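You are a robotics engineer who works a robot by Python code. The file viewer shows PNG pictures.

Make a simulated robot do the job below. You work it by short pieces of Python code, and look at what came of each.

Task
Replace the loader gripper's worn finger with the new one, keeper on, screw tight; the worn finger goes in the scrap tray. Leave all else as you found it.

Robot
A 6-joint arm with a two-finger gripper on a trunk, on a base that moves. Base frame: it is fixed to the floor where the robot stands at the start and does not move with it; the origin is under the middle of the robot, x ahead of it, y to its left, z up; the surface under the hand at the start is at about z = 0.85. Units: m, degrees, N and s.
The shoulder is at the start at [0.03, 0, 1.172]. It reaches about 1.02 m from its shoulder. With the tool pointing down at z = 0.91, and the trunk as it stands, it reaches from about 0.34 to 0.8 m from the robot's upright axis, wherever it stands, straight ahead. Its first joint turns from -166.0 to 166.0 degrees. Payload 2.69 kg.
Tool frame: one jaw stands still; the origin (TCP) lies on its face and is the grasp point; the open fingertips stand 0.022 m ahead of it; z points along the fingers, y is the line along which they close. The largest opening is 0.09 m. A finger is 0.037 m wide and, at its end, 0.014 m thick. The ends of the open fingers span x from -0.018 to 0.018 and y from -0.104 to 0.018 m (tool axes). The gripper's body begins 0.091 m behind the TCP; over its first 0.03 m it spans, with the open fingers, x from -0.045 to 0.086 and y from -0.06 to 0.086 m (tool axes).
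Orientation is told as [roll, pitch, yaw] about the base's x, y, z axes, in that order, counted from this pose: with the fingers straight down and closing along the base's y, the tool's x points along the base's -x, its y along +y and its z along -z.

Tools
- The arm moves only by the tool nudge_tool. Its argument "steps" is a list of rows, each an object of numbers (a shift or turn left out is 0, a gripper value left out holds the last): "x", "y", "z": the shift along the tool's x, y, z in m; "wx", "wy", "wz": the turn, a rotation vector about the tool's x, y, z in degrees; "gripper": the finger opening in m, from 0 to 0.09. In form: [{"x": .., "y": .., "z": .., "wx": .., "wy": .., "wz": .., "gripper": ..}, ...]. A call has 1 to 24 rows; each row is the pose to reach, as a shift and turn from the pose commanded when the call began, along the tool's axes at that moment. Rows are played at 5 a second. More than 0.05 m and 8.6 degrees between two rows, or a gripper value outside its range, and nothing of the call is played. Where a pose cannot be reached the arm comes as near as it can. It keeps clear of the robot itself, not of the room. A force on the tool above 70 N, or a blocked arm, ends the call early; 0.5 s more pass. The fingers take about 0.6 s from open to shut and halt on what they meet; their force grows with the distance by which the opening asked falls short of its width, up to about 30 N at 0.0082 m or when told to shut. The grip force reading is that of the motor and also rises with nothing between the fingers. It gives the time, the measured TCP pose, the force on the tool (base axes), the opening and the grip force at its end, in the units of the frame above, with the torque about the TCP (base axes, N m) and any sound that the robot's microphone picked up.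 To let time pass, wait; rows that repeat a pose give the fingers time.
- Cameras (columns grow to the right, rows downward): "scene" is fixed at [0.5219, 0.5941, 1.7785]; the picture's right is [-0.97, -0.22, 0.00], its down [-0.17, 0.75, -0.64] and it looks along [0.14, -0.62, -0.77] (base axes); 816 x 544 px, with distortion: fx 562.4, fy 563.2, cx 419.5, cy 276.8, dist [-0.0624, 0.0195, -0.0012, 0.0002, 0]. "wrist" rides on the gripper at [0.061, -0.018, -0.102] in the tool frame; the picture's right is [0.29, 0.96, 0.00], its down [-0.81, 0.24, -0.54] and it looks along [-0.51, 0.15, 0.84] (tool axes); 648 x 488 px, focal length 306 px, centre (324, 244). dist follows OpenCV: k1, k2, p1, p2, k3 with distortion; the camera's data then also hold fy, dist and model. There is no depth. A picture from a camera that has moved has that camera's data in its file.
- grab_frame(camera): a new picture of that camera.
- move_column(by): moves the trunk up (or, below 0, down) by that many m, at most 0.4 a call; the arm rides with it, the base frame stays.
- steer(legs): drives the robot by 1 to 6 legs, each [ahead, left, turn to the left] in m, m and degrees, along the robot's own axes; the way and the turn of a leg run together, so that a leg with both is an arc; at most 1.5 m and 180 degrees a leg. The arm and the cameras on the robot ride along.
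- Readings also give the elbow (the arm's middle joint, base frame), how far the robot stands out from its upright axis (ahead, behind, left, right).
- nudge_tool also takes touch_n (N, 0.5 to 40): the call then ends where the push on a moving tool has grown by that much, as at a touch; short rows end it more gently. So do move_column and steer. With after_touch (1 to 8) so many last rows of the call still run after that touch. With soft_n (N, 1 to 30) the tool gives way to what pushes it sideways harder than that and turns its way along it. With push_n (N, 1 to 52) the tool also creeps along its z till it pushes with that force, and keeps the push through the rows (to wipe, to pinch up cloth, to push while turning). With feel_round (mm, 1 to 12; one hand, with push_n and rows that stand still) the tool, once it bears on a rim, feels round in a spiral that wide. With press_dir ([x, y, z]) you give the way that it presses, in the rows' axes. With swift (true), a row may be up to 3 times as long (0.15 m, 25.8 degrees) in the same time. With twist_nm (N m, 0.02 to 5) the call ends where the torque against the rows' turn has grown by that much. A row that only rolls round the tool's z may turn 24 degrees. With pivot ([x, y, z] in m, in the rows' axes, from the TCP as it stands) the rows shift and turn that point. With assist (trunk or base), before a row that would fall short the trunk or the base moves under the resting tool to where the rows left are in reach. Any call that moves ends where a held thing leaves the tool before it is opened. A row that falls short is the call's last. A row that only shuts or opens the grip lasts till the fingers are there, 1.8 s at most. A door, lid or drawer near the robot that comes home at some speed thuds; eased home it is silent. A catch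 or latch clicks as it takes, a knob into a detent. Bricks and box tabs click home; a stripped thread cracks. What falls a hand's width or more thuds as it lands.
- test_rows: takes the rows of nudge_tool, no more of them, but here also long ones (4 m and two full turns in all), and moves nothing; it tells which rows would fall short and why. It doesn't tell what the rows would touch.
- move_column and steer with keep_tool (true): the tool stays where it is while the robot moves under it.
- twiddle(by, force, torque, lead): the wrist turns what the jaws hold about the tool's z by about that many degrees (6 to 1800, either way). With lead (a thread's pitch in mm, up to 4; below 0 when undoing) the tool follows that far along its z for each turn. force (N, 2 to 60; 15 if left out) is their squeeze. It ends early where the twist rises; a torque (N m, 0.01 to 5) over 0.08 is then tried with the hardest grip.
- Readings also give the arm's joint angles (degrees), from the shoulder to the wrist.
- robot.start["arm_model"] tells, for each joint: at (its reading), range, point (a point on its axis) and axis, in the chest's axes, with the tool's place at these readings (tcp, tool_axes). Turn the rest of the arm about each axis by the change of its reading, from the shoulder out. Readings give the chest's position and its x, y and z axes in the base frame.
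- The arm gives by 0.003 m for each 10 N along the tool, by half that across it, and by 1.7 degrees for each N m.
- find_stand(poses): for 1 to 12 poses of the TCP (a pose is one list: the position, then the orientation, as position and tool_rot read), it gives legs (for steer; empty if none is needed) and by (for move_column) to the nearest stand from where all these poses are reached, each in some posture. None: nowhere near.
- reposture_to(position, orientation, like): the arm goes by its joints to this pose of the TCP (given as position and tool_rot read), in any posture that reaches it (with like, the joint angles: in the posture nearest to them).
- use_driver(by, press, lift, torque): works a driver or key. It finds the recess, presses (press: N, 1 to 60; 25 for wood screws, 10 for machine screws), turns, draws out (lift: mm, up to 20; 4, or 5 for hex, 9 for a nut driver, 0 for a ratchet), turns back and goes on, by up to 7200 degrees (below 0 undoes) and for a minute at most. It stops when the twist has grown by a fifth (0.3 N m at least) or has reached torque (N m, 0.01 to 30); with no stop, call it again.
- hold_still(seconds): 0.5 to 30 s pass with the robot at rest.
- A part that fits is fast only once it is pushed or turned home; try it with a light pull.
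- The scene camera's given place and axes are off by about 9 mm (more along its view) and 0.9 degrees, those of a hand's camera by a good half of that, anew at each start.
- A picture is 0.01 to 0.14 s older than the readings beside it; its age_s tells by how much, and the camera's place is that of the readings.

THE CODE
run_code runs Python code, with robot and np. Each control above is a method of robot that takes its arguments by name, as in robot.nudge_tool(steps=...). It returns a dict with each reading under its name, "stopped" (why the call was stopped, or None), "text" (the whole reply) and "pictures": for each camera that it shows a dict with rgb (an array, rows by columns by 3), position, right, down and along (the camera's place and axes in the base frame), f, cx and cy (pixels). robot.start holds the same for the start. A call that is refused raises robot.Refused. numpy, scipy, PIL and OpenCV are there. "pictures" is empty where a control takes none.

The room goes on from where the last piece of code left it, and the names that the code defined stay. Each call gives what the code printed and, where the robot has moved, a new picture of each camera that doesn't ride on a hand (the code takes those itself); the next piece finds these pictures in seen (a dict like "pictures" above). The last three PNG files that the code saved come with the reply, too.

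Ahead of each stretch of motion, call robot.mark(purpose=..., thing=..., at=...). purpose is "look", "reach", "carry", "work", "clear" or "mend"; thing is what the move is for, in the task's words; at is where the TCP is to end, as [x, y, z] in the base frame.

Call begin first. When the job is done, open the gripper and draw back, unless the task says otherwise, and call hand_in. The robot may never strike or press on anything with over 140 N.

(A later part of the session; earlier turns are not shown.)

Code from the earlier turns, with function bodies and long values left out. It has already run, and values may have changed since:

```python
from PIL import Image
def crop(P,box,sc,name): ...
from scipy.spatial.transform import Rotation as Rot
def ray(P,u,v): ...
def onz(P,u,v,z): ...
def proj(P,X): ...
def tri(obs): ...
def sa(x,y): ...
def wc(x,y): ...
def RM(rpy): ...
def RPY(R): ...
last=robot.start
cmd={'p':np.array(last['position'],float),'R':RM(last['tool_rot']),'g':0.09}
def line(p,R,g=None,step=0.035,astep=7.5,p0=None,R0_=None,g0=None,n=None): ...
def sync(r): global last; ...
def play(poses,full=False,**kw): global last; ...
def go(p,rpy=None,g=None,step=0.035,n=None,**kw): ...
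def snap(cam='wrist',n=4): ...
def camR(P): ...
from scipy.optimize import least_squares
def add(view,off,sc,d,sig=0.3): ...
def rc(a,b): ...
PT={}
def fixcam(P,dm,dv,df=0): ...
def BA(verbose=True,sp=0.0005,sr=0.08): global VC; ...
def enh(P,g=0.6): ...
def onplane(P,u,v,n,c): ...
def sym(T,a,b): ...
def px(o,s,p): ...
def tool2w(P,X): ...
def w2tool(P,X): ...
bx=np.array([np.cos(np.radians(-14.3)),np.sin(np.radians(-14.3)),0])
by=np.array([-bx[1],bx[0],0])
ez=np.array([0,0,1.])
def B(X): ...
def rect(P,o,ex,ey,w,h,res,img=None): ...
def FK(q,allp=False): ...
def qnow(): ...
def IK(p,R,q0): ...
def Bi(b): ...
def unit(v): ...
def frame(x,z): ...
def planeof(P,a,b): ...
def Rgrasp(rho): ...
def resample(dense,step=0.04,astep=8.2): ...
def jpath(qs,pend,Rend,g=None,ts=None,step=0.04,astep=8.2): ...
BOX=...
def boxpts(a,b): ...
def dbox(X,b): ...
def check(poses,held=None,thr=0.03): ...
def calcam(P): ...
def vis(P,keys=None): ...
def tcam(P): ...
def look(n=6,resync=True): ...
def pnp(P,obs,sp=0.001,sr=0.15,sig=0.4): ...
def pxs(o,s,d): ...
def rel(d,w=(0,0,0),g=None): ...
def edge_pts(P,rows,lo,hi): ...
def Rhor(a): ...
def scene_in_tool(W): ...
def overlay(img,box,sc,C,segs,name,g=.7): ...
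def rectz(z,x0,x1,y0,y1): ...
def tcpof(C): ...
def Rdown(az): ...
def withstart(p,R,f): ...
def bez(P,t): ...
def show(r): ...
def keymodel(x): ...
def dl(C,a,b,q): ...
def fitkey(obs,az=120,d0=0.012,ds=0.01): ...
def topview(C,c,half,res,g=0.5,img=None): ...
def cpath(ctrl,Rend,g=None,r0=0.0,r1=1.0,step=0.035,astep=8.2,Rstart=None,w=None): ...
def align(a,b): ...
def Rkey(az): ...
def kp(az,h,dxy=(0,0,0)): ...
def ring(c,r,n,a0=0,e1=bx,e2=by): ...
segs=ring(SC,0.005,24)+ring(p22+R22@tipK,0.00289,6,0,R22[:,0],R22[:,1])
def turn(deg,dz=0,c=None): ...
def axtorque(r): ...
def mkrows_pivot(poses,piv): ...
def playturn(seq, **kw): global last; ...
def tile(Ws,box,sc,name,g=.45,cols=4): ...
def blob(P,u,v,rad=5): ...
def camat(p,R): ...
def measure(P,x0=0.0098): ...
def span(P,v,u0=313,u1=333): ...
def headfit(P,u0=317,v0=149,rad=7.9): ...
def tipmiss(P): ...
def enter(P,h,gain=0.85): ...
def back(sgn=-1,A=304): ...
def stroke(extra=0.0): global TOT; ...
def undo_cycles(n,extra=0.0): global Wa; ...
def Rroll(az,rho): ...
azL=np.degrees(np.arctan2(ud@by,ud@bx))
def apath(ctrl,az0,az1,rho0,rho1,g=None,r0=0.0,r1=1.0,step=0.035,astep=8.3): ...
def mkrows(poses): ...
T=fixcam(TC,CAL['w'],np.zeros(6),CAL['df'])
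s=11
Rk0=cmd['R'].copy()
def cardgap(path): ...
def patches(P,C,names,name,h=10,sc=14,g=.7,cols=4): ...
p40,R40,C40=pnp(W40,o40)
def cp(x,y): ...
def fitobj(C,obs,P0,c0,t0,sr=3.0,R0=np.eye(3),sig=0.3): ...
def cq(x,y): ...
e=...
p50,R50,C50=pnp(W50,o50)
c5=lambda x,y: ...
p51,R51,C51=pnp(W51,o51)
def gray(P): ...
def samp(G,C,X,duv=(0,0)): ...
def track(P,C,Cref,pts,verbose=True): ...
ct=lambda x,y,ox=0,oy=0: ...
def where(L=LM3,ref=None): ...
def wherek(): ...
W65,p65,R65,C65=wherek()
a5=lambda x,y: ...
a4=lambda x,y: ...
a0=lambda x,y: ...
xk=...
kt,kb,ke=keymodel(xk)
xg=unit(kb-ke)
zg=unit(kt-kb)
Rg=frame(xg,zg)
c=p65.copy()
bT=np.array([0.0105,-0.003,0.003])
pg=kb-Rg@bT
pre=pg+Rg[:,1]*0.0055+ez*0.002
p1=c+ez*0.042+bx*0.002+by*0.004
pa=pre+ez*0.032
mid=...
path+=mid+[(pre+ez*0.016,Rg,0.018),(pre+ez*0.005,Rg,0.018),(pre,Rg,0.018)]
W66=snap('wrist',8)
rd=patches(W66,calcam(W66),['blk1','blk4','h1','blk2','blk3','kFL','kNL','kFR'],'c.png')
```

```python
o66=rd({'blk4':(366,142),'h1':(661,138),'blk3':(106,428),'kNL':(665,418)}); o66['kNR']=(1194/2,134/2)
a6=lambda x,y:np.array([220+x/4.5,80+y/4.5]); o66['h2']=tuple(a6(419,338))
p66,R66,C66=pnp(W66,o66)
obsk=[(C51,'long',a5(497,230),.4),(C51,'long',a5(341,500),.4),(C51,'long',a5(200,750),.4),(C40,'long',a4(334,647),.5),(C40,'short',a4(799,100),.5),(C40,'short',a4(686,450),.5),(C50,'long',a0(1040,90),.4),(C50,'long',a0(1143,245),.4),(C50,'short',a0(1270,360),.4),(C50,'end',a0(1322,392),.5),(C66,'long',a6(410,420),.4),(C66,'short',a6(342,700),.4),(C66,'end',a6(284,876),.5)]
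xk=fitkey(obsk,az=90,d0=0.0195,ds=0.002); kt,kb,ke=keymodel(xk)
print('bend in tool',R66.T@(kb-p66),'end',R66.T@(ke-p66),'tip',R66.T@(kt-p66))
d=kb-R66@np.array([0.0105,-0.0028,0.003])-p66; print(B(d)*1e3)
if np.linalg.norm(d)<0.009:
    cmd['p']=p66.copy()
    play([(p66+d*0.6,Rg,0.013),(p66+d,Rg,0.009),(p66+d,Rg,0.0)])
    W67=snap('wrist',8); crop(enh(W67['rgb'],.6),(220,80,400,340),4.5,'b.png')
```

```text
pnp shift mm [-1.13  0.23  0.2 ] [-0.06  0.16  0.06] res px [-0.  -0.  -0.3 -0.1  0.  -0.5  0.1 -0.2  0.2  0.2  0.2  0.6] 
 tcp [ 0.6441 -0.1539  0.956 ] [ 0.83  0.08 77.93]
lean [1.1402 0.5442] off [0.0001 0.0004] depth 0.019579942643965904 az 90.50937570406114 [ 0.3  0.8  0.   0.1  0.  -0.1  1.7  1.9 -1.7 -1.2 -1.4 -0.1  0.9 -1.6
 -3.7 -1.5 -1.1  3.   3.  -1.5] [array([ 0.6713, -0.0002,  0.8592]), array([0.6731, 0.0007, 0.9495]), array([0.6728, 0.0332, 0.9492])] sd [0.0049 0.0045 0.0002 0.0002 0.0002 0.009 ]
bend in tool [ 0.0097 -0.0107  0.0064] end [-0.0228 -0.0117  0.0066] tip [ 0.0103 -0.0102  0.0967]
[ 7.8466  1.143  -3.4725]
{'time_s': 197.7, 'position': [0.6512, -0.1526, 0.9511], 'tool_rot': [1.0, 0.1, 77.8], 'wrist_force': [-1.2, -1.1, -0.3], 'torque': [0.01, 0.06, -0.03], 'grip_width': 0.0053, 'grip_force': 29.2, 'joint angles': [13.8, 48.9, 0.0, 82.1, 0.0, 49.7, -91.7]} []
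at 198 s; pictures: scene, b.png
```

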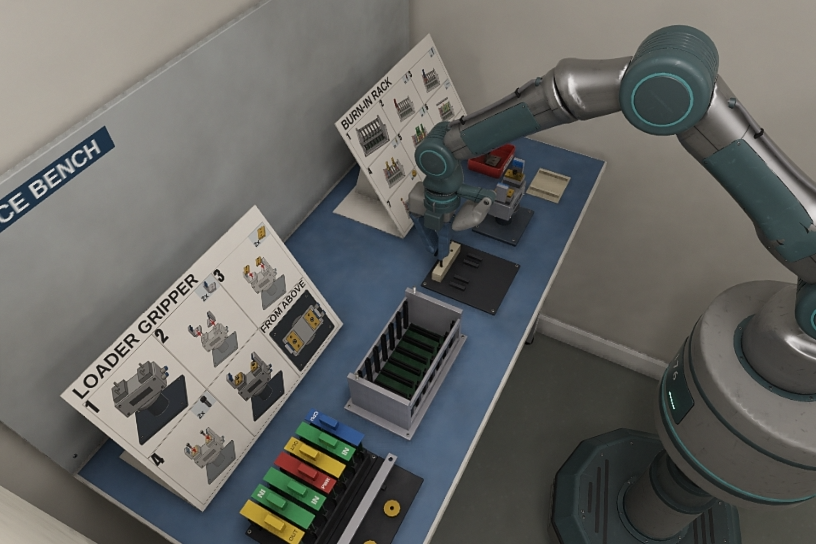

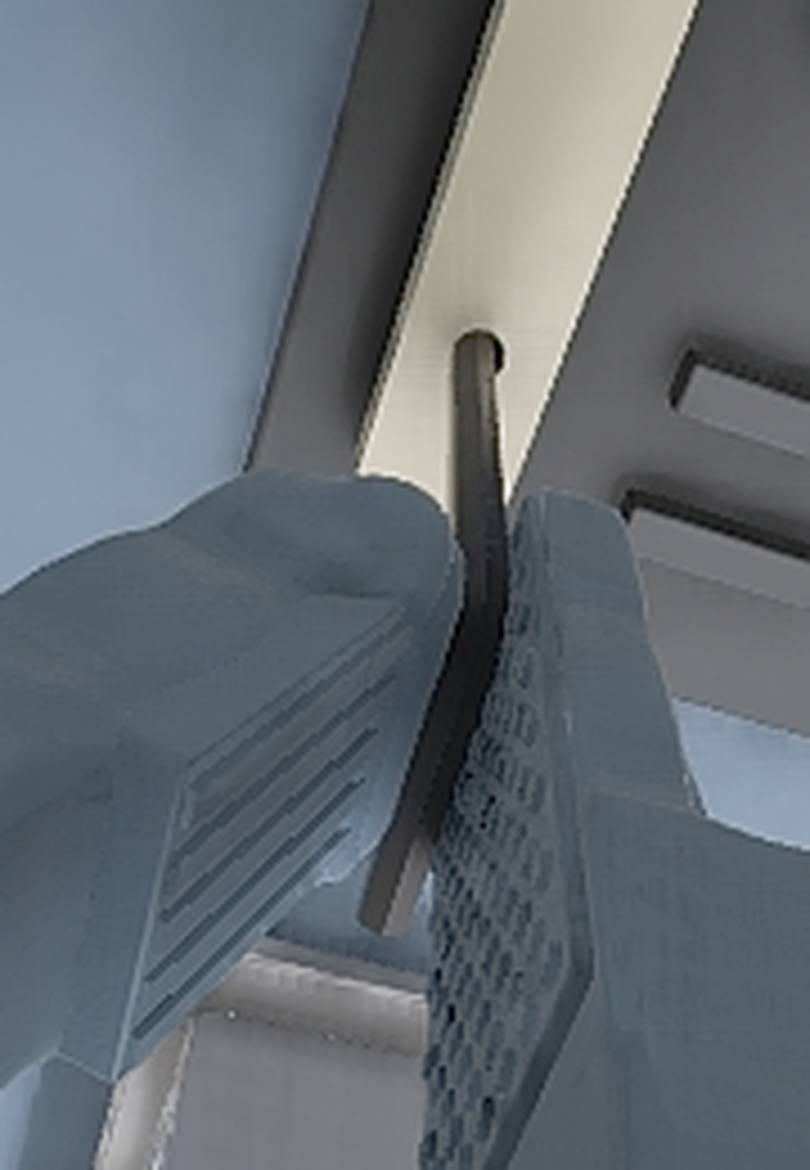

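```python
p67,R67,C67=pnp(W67,track(W67,calcam(W67),C66,{'blk4':0.003,'h1':0.005,'kNL':0.005,'kNR':0.005}),sig=0.3)
print(B(p67-cmd['p'])*1e3,'bend',R67.T@(kb-p67),'tip',R67.T@(kt-p67))
tz=(R67.T@(kt-p67))[2]
tipK=np.array([0.011,-0.004,tz]); kT=unit(tipK-np.array([0.0105,-0.0028,tz-0.0903]))
SC=Bi(np.array([0.6112,-0.2402,0.9795]))
ph,Rh,_=kp(313,0.0045+0.008,by*0.001)
robot.mark(purpose='carry',thing='hex key',at=[float(v) for v in ph-ez*0.011])
c=cmd['p'].copy(); up=-Rg[:,2]; p1=c+up*0.027; pa=ph+ez*0.012+by*0.002
path=[(c+up*0.004,Rg,None),(c+up*0.013,Rg,None),(p1,Rg,None)]+withstart(p1,Rg,lambda:cpath([p1,p1+ez*0.07,p1+ez*0.16-by*0.04,pa+ez*0.05+by*0.06+bx*0.02,pa+ez*0.03+by*0.008,pa],Rh,r0=0.1,r1=0.8,step=0.033))+[(ph+ez*0.004,Rh,None),(ph,Rh,None)]
BOX['key']=([0,0,0],[.01,.01,.01])
check(path[4:-4],held=[tipK],thr=0.03)
print([B(p+R@tipK).round(3).tolist() for p,R,_ in path])
print(robot.test_rows(steps=mkrows(path))['text'])
```

```text
blk4 [-1.03  1.14] 0.998; h1 [-0.86  1.  ] 0.987; kNL [-0.76 -0.14] 0.983; kNR [-2.25  0.58] 0.973; 
pnp shift mm [ 0.01 -0.28  0.59] [-0.04  0.09 -0.03] res px [-0.1  0.1  0.1 -0.1 -0.1 -0.   0.1  0. ] 
 tcp [ 0.6519 -0.1543  0.9521] [ 1.04 -0.03 77.91]
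[-0.149   0.3608 -0.446 ] bend [ 0.0109 -0.0029  0.0025] tip [ 0.0117 -0.0027  0.0928]
8 rows; end q [  32.   34.   80.   -1.   66. -146.] {}
[[0.673, 0.0, 0.864], [0.673, 0.0, 0.873], [0.674, 0.0, 0.887], [0.673, -0.003, 0.918], [0.672, -0.013, 0.947], [0.67, -0.029, 0.973], [0.665, -0.051, 0.995], [0.659, -0.075, 1.012], [0.652, -0.103, 1.024], [0.644, -0.131, 1.031], [0.635, -0.16, 1.035], [0.626, -0.189, 1.033], [0.617, -0.217, 1.025], [0.611, -0.237, 1.004], [0.611, -0.239, 0.996], [0.611, -0.239, 0.992]]
every row is in reach
at 198 s; pictures: scene
```

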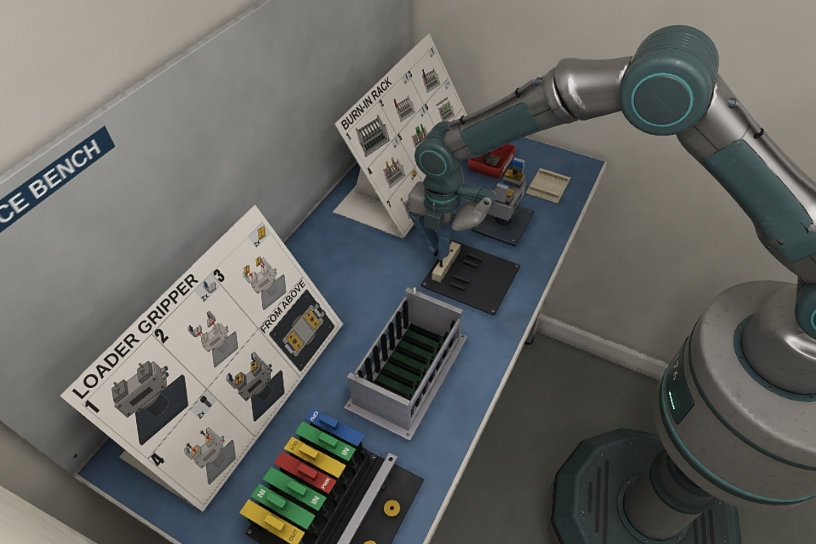

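```python
play(path)
W68=snap('wrist',10)
Image.fromarray(enh(W68['rgb'],.6)).resize((1296,976),Image.LANCZOS).save('a.png')
crop(enh(W68['rgb'],.5),(270,100,380,210),10,'b.png')
rd=patches(W68,calcam(W68),['KN','KF','gkN','gkF','bFR','bNR','bFL','bNL','t0','t1','gA','f0'],'c.png')
```

```text
{'time_s': 201.2, 'position': [0.5276, -0.3731, 1.0839], 'tool_rot': [0.4, -0.7, 119.0], 'wrist_force': [0.3, 0.0, -0.3], 'torque': [0.01, 0.0, -0.01], 'grip_width': 0.0053, 'grip_force': 28.5, 'joint angles': [36.9, 36.8, 0.0, 82.3, -0.2, 61.5, -155.9]} []
KN dot at [133 139]
KF dot at [413 139]
gkN dot at [701 136]
gkF dot at [984 133]
bFR dot at [136 424]
bNR dot at [414 417]
bFL dot at [703 416]
bNL dot at [977 422]
t0 dot at [145 700]
t1 dot at [419 697]
gA dot at [698 701]
f0 dot at [984 695]
at 201 s; pictures: scene, a.png, b.png, c.png
```

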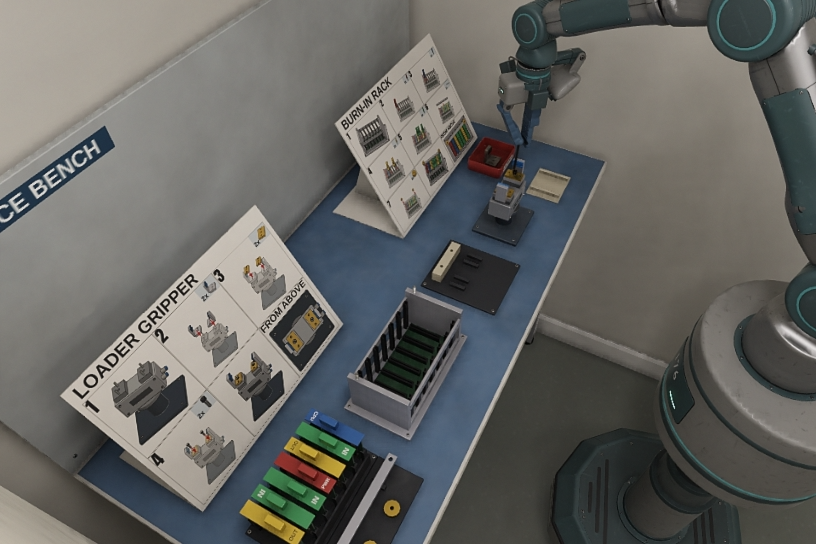

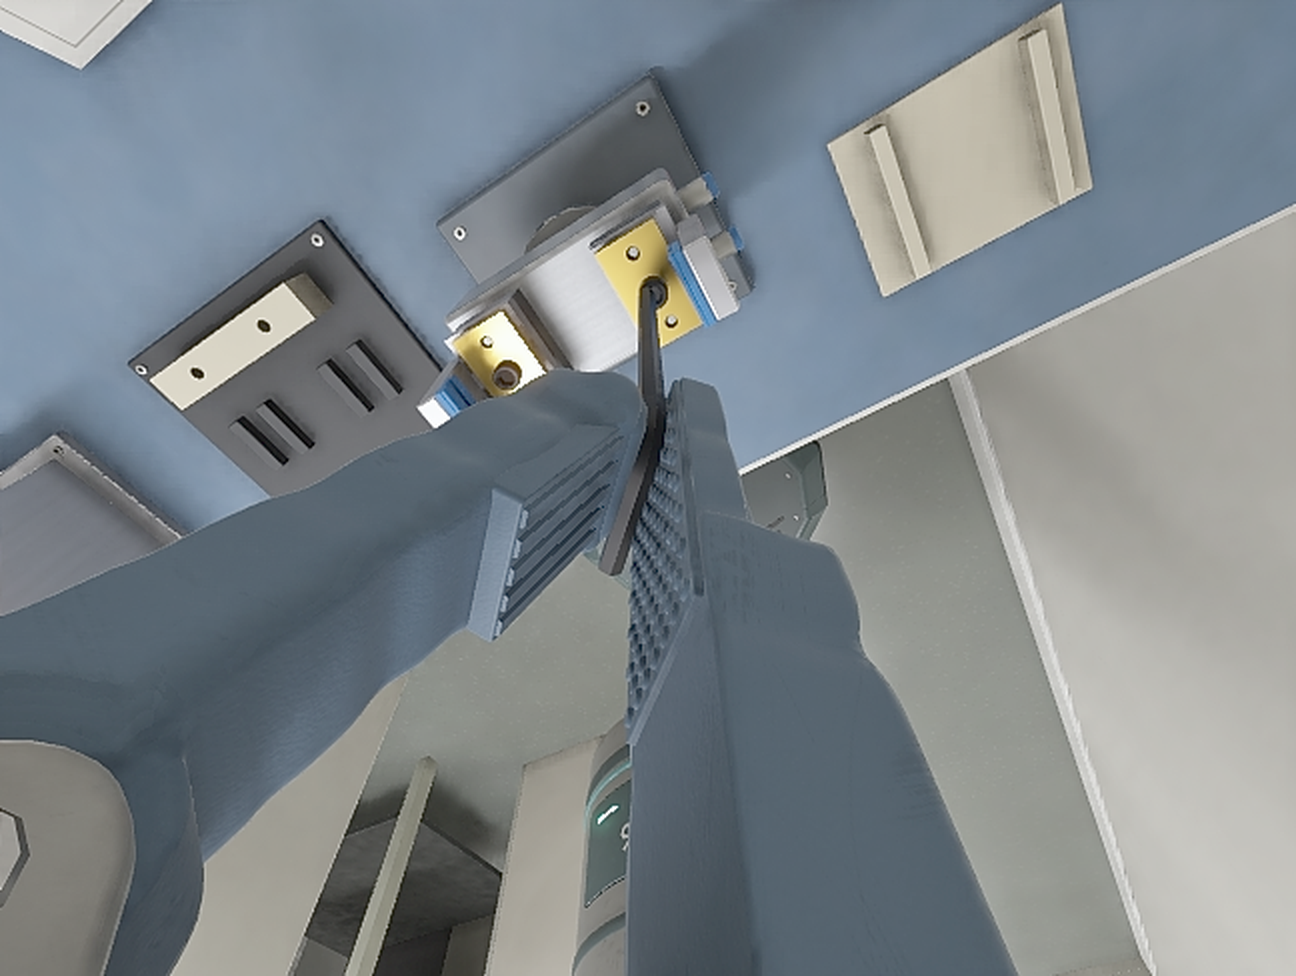

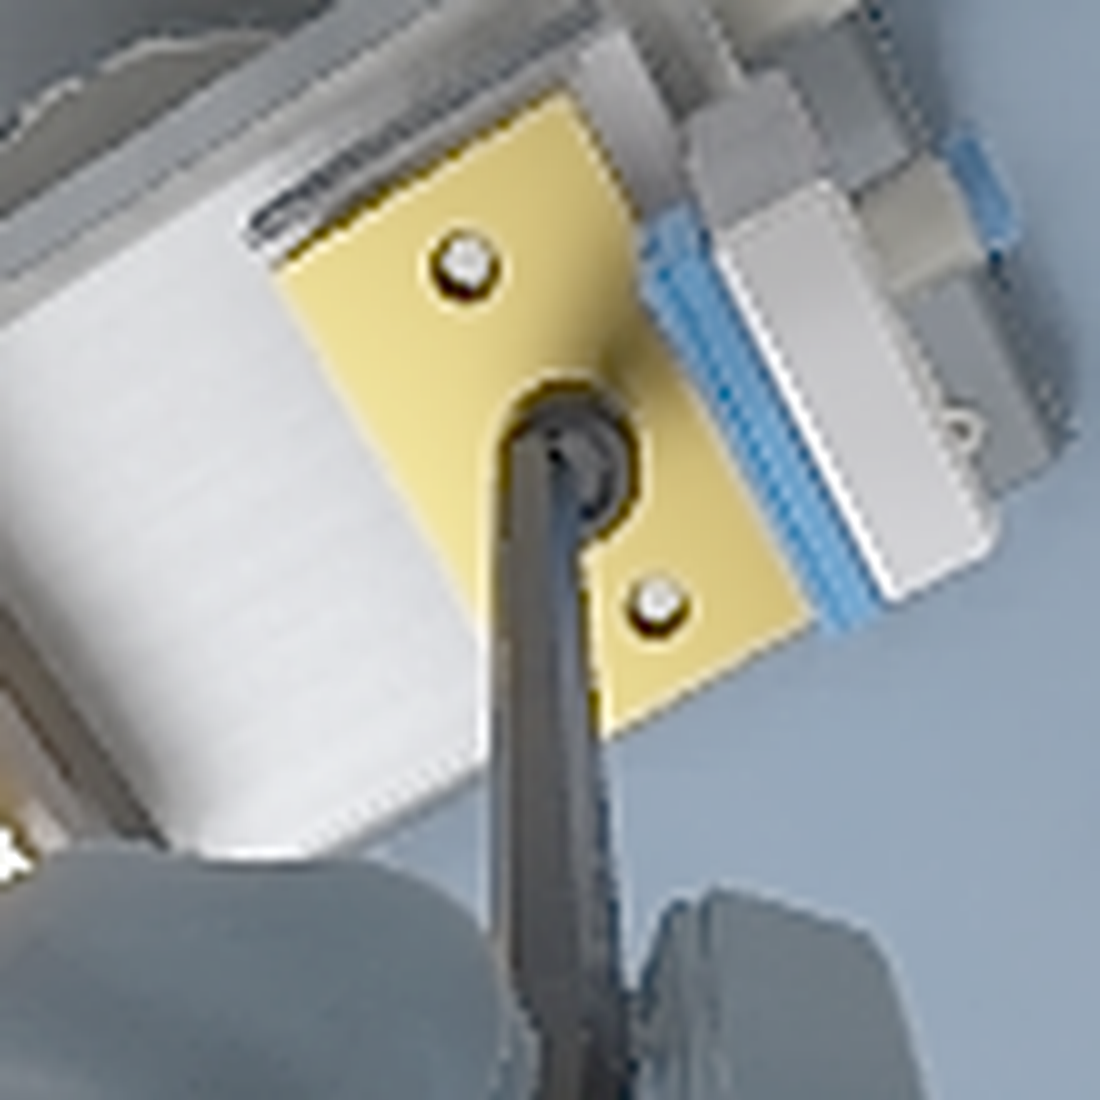

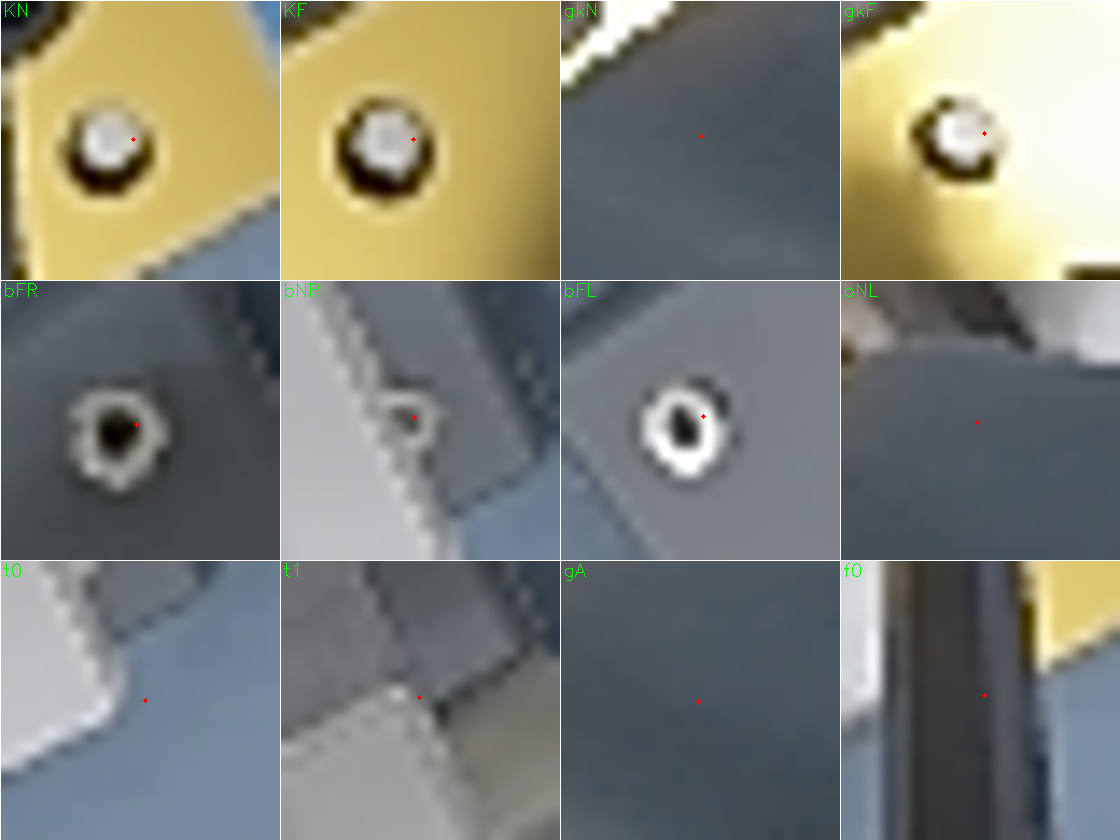

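```python
o68=rd({'dN':(107,139),'dF':(387,139),'gkF':(959,140),'bFR':(117,432),'bFL':(686,428),'bNR':(404,420)})
o68.update({'kFR':(317.5/2,240.5/2),'h1':(263.5/2,325.5/2),'h2':(197/2,373/2),'kFL':(141/2,369.5/2)})
p68,R68,C68=pnp(W68,o68,sig=0.3); print(B(p68-cmd['p'])*1e3)
c8=lambda x,y:np.array([270+x/10,100+y/10])
hd=onz(C68,*c8(569,468),0.9842); print('head',B(hd))
hh,e=tri([(C68,*c8(569,468)),(C65,*cp(601,766))]); print('head tri',B(hh),e)
def keyline(x): return np.array([0.0109,-0.0028+x[1],0.0025]),np.array([0.0115,x[0],0.0928])
s=least_squares(lambda x:[dl(T,*keyline(x),c8(*q)) for q in [(540,600),(545,700),(550,800),(556,900)]]+[x[1]/0.001],[-0.004,0],x_scale=1e-3); print(s.x,s.fun)
bK,tK=keyline(s.x); print('tip px',(proj(T,tK)-[270,100])*10,'tip',B(p68+R68@tK))
segs=[]
for k in range(6):
    a,b=np.radians([60*k,60*k+60]); f=lambda a:p68+R68@(tK+0.00289*np.array([np.cos(a),np.sin(a),0])); segs.append((f(a),f(b)))
for k in range(24):
    a,b=np.radians([15*k,15*k+8]); f=lambda a:hd+0.005*np.array([np.cos(a),np.sin(a),0]); segs.append((f(a),f(b)))
overlay(W68['rgb'],(310,130,345,165),24,C68,segs,'a.png',g=.4)
crop(enh(W68['rgb'],.4),(310,130,345,165),24,'b.png')
```

```text
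Traceback (most recent call last):
  File "code145", line 1, in <module>
    o68=rd({'dN':(107,139),'dF':(387,139),'gkF':(959,140),'bFR':(117,432),'bFL':(686,428),'bNR':(404,420)})
  File "code97", line 13, in <lambda>
    return lambda d:{k:tuple(org[k][0]+(np.array(v)-org[k][1])/org[k][2]) for k,v in d.items()}
                             ~~~^^^
KeyError: 'dN'
at 201 s; pictures: none, as the robot has not moved
```

```python
o68=rd({'KN':(107,139),'KF':(387,139),'gkF':(959,140),'bFR':(117,432),'bFL':(686,428),'bNR':(404,420)})
o68['dN']=o68.pop('KN');o68['dF']=o68.pop('KF')
o68.update({'kFR':(317.5/2,240.5/2),'h1':(263.5/2,325.5/2),'h2':(197/2,373/2),'kFL':(141/2,369.5/2)})
p68,R68,C68=pnp(W68,o68,sig=0.3); print(B(p68-cmd['p'])*1e3)
c8=lambda x,y:np.array([270+x/10,100+y/10])
hd=onz(C68,*c8(569,468),0.9842); print('head',B(hd))
hh,e=tri([(C68,*c8(569,468)),(C65,*cp(601,766))]); print('head tri',B(hh),e)
def keyline(x): return np.array([0.0109,-0.0028+x[1],0.0025]),np.array([0.0115,x[0],0.0928])
s=least_squares(lambda x:[dl(T,*keyline(x),c8(*q)) for q in [(540,600),(545,700),(550,800),(556,900)]]+[x[1]/0.001],[-0.004,0],x_scale=1e-3); print(s.x,s.fun)
bK,tK=keyline(s.x); print('tip px',(proj(T,tK)-[270,100])*10,'tip',B(p68+R68@tK))
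segs=[]
for k in range(6):
    a,b=np.radians([60*k,60*k+60]); f=lambda a:p68+R68@(tK+0.00289*np.array([np.cos(a),np.sin(a),0])); segs.append((f(a),f(b)))
for k in range(24):
    a,b=np.radians([15*k,15*k+8]); f=lambda a:hd+0.005*np.array([np.cos(a),np.sin(a),0]); segs.append((f(a),f(b)))
overlay(W68['rgb'],(310,130,345,165),24,C68,segs,'a.png',g=.4)
crop(enh(W68['rgb'],.4),(310,130,345,165),24,'b.png')
```

```text
pnp shift mm [-0.74 -0.94 -0.61] [-0.04 -0.03 -0.03] res px [-0.   0.4 -0.  -0.  -0.  -0.2 -0.4  0.4  0.2 -0.2  0.1 -0.1 -0.1 -0.3
  0.2  0.1  0.3  0.1 -0.2 -0. ] 
 tcp [ 0.5272 -0.3756  1.0845] [  0.51  -0.73 119.04]
[ 1.6526 -0.3651 -0.373 ]
head [ 0.6121 -0.2407  0.9842]
head tri [ 0.6116 -0.2406  0.9825] [0.0001, 0.0001]
[-0.0044  0.0001] [-0.0037 -0.0139 -0.0242  0.0654  0.0598]
tip px [534.8543 498.4366] tip [ 0.6133 -0.2389  0.9916]
at 201 s; pictures: a.png, b.png
```

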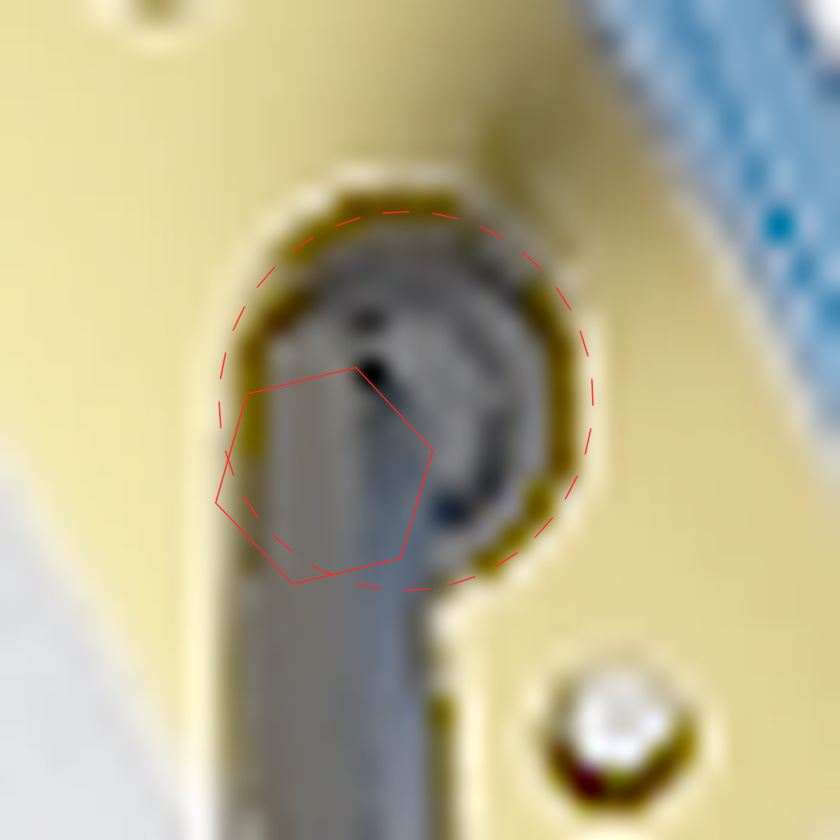

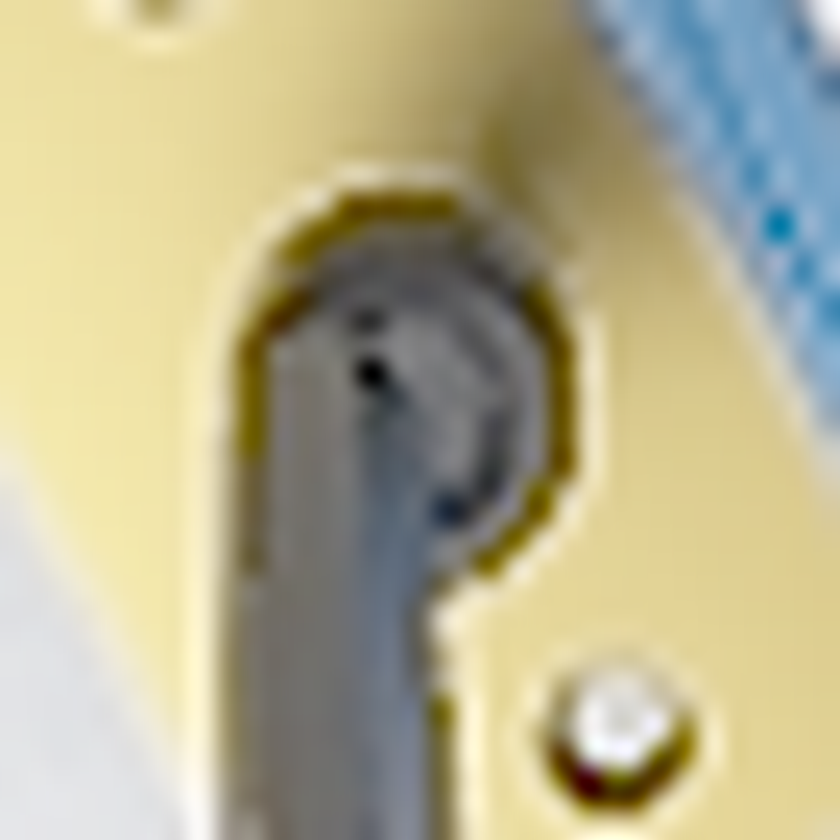

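```python
tipK=tK.copy(); kT=unit(tK-bK); SC=Bi(np.array([0.6114,-0.2404,0.9795]))
cmd['p']=p68.copy(); Rk=Rkey(313)
tip=p68+R68@tipK; d=SC+ez*0.0057-tip; print(B(d), Rot.from_matrix(R68.T@Rk).as_rotvec(degrees=True))
dR=Rk@R68.T; Rc=dR@cmd['R']; pc=tip+d-Rk@tipK
play([((p68+pc)/2+Bi(np.array([d@bx,d@by,0]))*0.25,Rc,None),(pc,Rc,None)])
LS_={'dN':0.004,'dF':0.004,'gkF':0.004,'bFR':0.006,'bFL':0.006,'kFR':0.006,'h1':0.006,'h2':0.006}
def wheret(n=8,img=True):
    P=snap('wrist',n); p,R,C=pnp(P,track(P,calcam(P),C68,LS_,verbose=False),sig=0.25); t=p+R@tipK
    print('tip-SC mm',(B(t-SC)*1e3).round(2))
    if img: crop(enh(P['rgb'],.4),(305,125,350,170),20,'b.png')
    return P,p,R,C,t
W69,p69,R69,C69,t=wheret()
```

```text
[-0.0019 -0.0015 -0.0064] [-0.5197  0.3467  0.3509]
{'time_s': 202.1, 'position': [0.5247, -0.3738, 1.076], 'tool_rot': [1.3, 0.0, 118.4], 'wrist_force': [0.5, -0.7, -0.4], 'torque': [-0.02, 0.0, -0.05], 'grip_width': 0.0053, 'grip_force': 28.3, 'joint angles': [36.6, 36.8, 0.0, 83.5, -1.3, 60.0, -154.4]} []

pnp shift mm [ 0.39 -0.68  0.16] [-0.05  0.01 -0.01] res px [-0.2  0.   0.1 -0.1 -0.  -0.   0.1 -0.1  0.1  0.1 -0.   0.  -0.  -0.
  0.   0. ] 
 tcp [ 0.5249 -0.375   1.0778] [  1.24  -0.04 118.44]
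tip-SC mm [-0.65 -0.12  5.45]
at 202 s; pictures: scene, b.png
```

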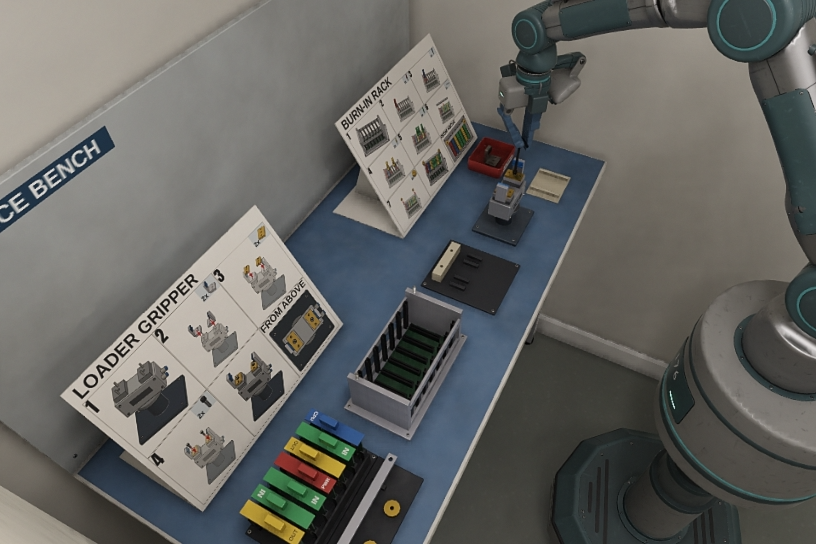

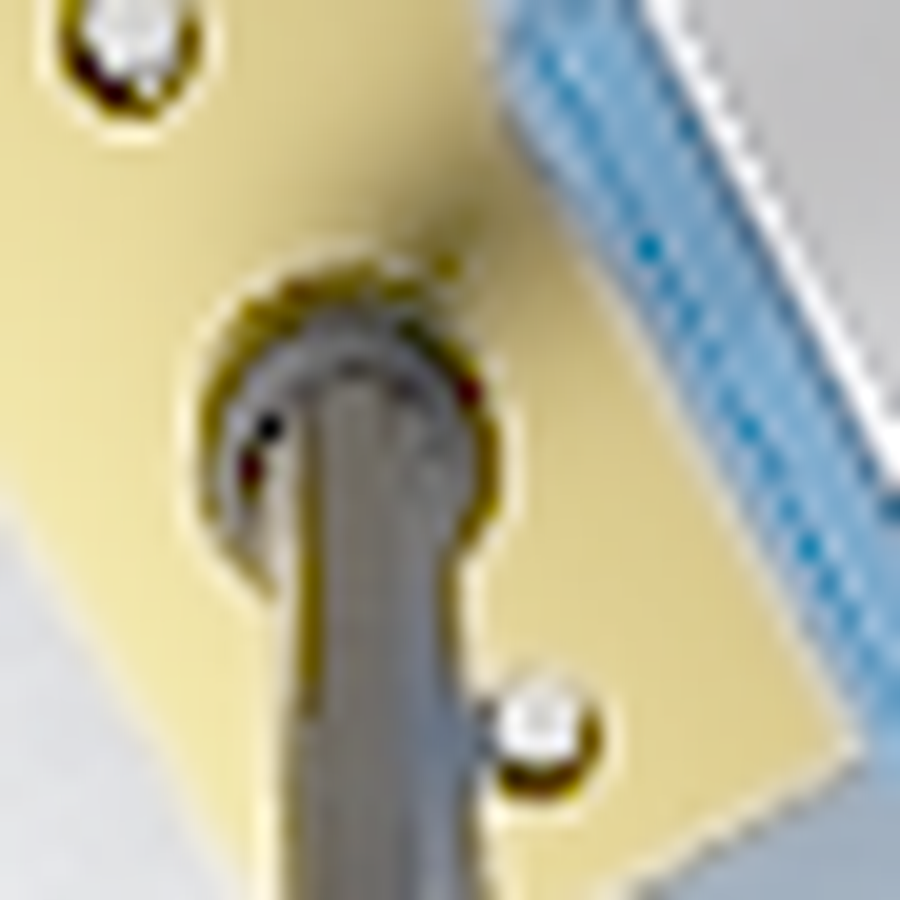

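```python
robot.mark(purpose='work',thing='screw',at=[float(v) for v in cmd['p']-ez*0.009])
d=bx*0.00065+by*0.0001
r=play([(cmd['p']+d-ez*z,cmd['R'],None) for z in (0.0003,0.001,0.0018,0.0028,0.004,0.0052,0.0061)])
W70,p70,R70,C70,t=wheret()
```

```text
{'time_s': 203.5, 'position': [0.5253, -0.3745, 1.074], 'tool_rot': [1.3, -0.1, 118.4], 'wrist_force': [-1.5, 1.2, 9.2], 'torque': [0.07, 0.06, -0.01], 'grip_width': 0.0053, 'grip_force': 28.2, 'joint angles': [36.7, 37.3, 0.0, 83.1, -1.2, 60.0, -154.6]} []

pnp shift mm [ 0.61 -0.01 -0.52] [-0.06  0.02 -0.01] res px [-0.3 -0.   0.1  0.   0.  -0.1  0.  -0.1  0.2  0.2 -0.  -0.1 -0.1  0.1
  0.   0. ] 
 tcp [ 0.5255 -0.3759  1.075 ] [  1.22  -0.11 118.49]
tip-SC mm [ 0.18 -0.77  2.61]
at 204 s; pictures: scene, b.png
```

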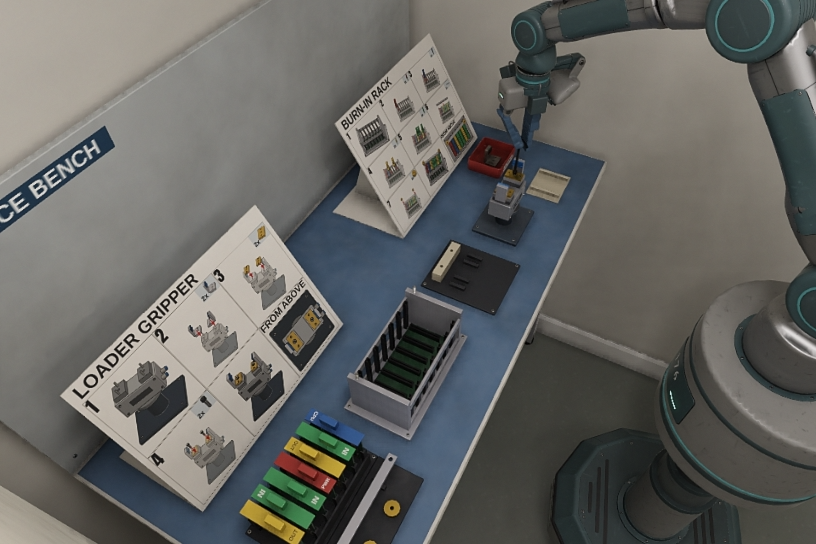

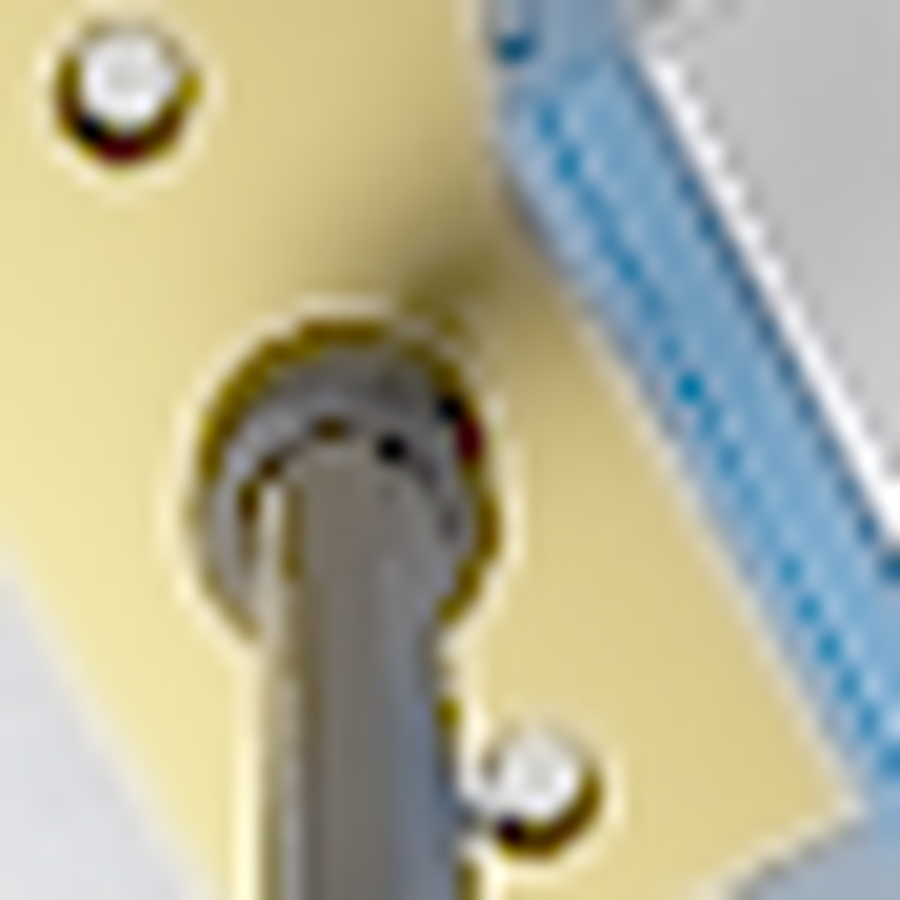

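```python
cmd['p']=p70-ez*0.0028; cmd['R']=R70.copy()
def turn2(seq,dxy=(0,0,0),**kw):
    # turn about the key's own tip (vertical axis), with a sideways correction
    global last
    up=cmd['R'].T@ez; dl_=cmd['R'].T@np.array(dxy,float)
    rows=[dict(zip(('x','y','z','wx','wy','wz'),map(float,np.r_[up*dz+dl_,up*a]))) for a,dz in seq]
    r=robot.nudge_tool(steps=rows,pivot=[float(v) for v in tipK],**kw); last=r
    if r['stopped']: sync(r)
    else:
        p,R,_=turn(*seq[-1],c=cmd['p']+cmd['R']@tipK); cmd['p']=p+np.array(dxy); cmd['R']=R
    show(r); return r
r=turn2([(-a,0) for a in (3,11,19,27,35,43,51,59,67)],dxy=-bx*0.0002+by*0.0006)
W71,p71,R71,C71,t=wheret()
```

```text
{'time_s': 205.8, 'position': [0.5373, -0.3733, 1.075], 'tool_rot': [1.2, 0.1, 51.6], 'wrist_force': [-1.1, 0.5, 8.0], 'torque': [-0.09, 0.06, 0.01], 'grip_width': 0.0053, 'grip_force': 28.5, 'joint angles': [36.2, 38.9, 0.0, 80.2, -0.1, 62.0, -87.8]} []

pnp shift mm [-1.71  2.29  3.43] [-0.68 -0.19  0.39] res px [-0.9 -1.4 -0.4 -1.7  3.   4.   1.1  0.4 -6.7  3.3  5.4 -3.3 -0.8 -0.7
 -1.  -0.6] 
 tcp [ 0.5374 -0.3726  1.0783] [ 0.65  0.42 52.  ]
tip-SC mm [-0.5  -0.41  6.04]
at 206 s; pictures: scene, b.png
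```

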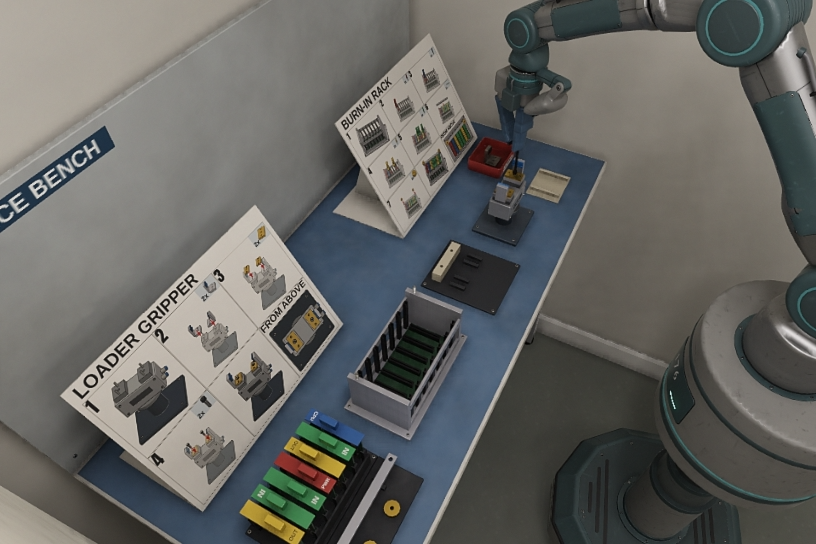

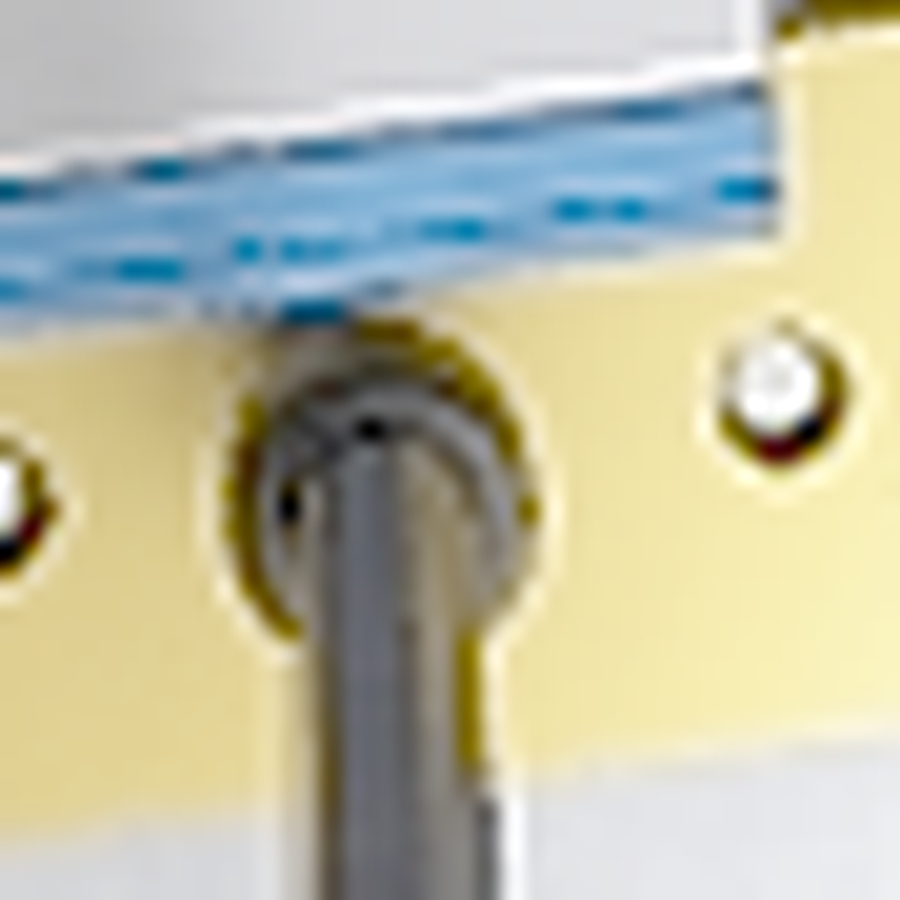

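```python
def track(P,C,Cref,pts,verbose=True,thr=0.0):
    G=gray(P);Gr=gray(Cref);out={}
    for k,half in pts.items():
        g=np.linspace(-half,half,21); X=PT[k]+np.array([a*bx+b*by for a in g for b in g])
        ok=np.all([(u[1]>1)&(u[0]>1)&(u[0]<647)&(u[1]<487) for u in (proj(C,X),proj(Cref,X))],0); X=X[ok]
        if len(X)<200: continue
        nz=lambda a:(a-a.mean(0))/(1e-9+np.linalg.norm(a-a.mean(0)))
        a=nz(samp(Gr,Cref,X)); f=lambda d:(nz(samp(G,C,X,d))-a).ravel()
        d0=min([(i,j) for i in range(-5,6) for j in range(-5,6)],key=lambda d:np.sum(f(d)**2))
        s=least_squares(f,np.array(d0,float)+0.01); ncc=1-s.cost
        if verbose: print(k,s.x.round(1),round(ncc,2),end='; ')
        if ncc>thr: out[k]=tuple(proj(C,PT[k])+s.x)
    if verbose: print()
    return out
for k,uv,z in [('rs1',(827,146),0.854),('rs2',(1061,2),0.854),('rs3',(1093,187),0.854),('rs4',(884,297),0.854)]: PT[k]=onz(C68,uv[0]/2,uv[1]/2,z)
LS_.update({k:0.005 for k in ['rs1','rs3','rs4']})
def wheret(n=8,img='b.png',refs=None):
    P=snap('wrist',n); return loc(P,img,refs)
def loc(P,img='b.png',refs=None):
    C0=calcam(P); o=track(P,C0,C50,{'bNL':0.006,'kNR':0.006,'kNL':0.006,'gkN':0.004},verbose=False,thr=0.75); o.update(track(P,C0,C68,LS_,verbose=False,thr=0.75)); print(list(o))
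    p,R,C=pnp(P,o,sig=0.3); t=p+R@tipK
    print('tip-SC mm',(B(t-SC)*1e3).round(2))
    if img: crop(enh(P['rgb'],.5),(295,115,360,180),14,img)
    return P,p,R,C,t
_=loc(W71,None)
r=turn2([(-a,-0.0003*a/236) for a in np.r_[8,np.linspace(24,224,11),236]],swift=True); TOT=300
W72,p72,R72,C72,t=wheret()
Image.fromarray(enh(W72['rgb'],.6)).resize((1296,976),Image.LANCZOS).save('a.png')
```

```text
['bNL', 'kNR', 'dN', 'dF', 'bFR', 'h1', 'h2']
pnp shift mm [-0.95 -0.19 -0.51] [-0.02  0.02 -0.01] res px [ 0.   0.1  0.   0.1  0.1 -0.1  0.1 -0.1 -0.1  0.2 -0.1 -0.1 -0.  -0.1] 
 tcp [ 0.5382 -0.374   1.075 ] [ 1.22  0.03 51.6 ]
tip-SC mm [-0.04 -0.65  2.6 ]
{'time_s': 208.9, 'position': [0.5206, -0.3842, 1.0741], 'tool_rot': [1.5, 0.1, 175.5], 'wrist_force': [-0.7, -0.7, 5.8], 'torque': [-0.04, -0.06, -0.03], 'grip_width': 0.0053, 'grip_force': 28.7, 'joint angles': [37.7, 36.8, 0.0, 84.2, -1.3, 58.0, 147.5]} []
['kNR', 'gkN', 'dN', 'dF', 'gkF', 'bFR', 'bFL', 'rs1', 'rs3']
pnp shift mm [ 0.85 -0.05 -0.61] [-0.05 -0.    0.19] res px [ 0.   0.1 -0.   0.3 -0.2 -0.2 -0.1 -0.2  0.3 -0.1  0.1 -0.2 -0.1  0.
  0.1  0.1  0.   0.1] 
 tcp [ 0.5206 -0.3857  1.074 ] [  1.43   0.2  175.68]
tip-SC mm [-0.38 -0.66  1.63]
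at 209 s; pictures: scene, b.png, a.png
```

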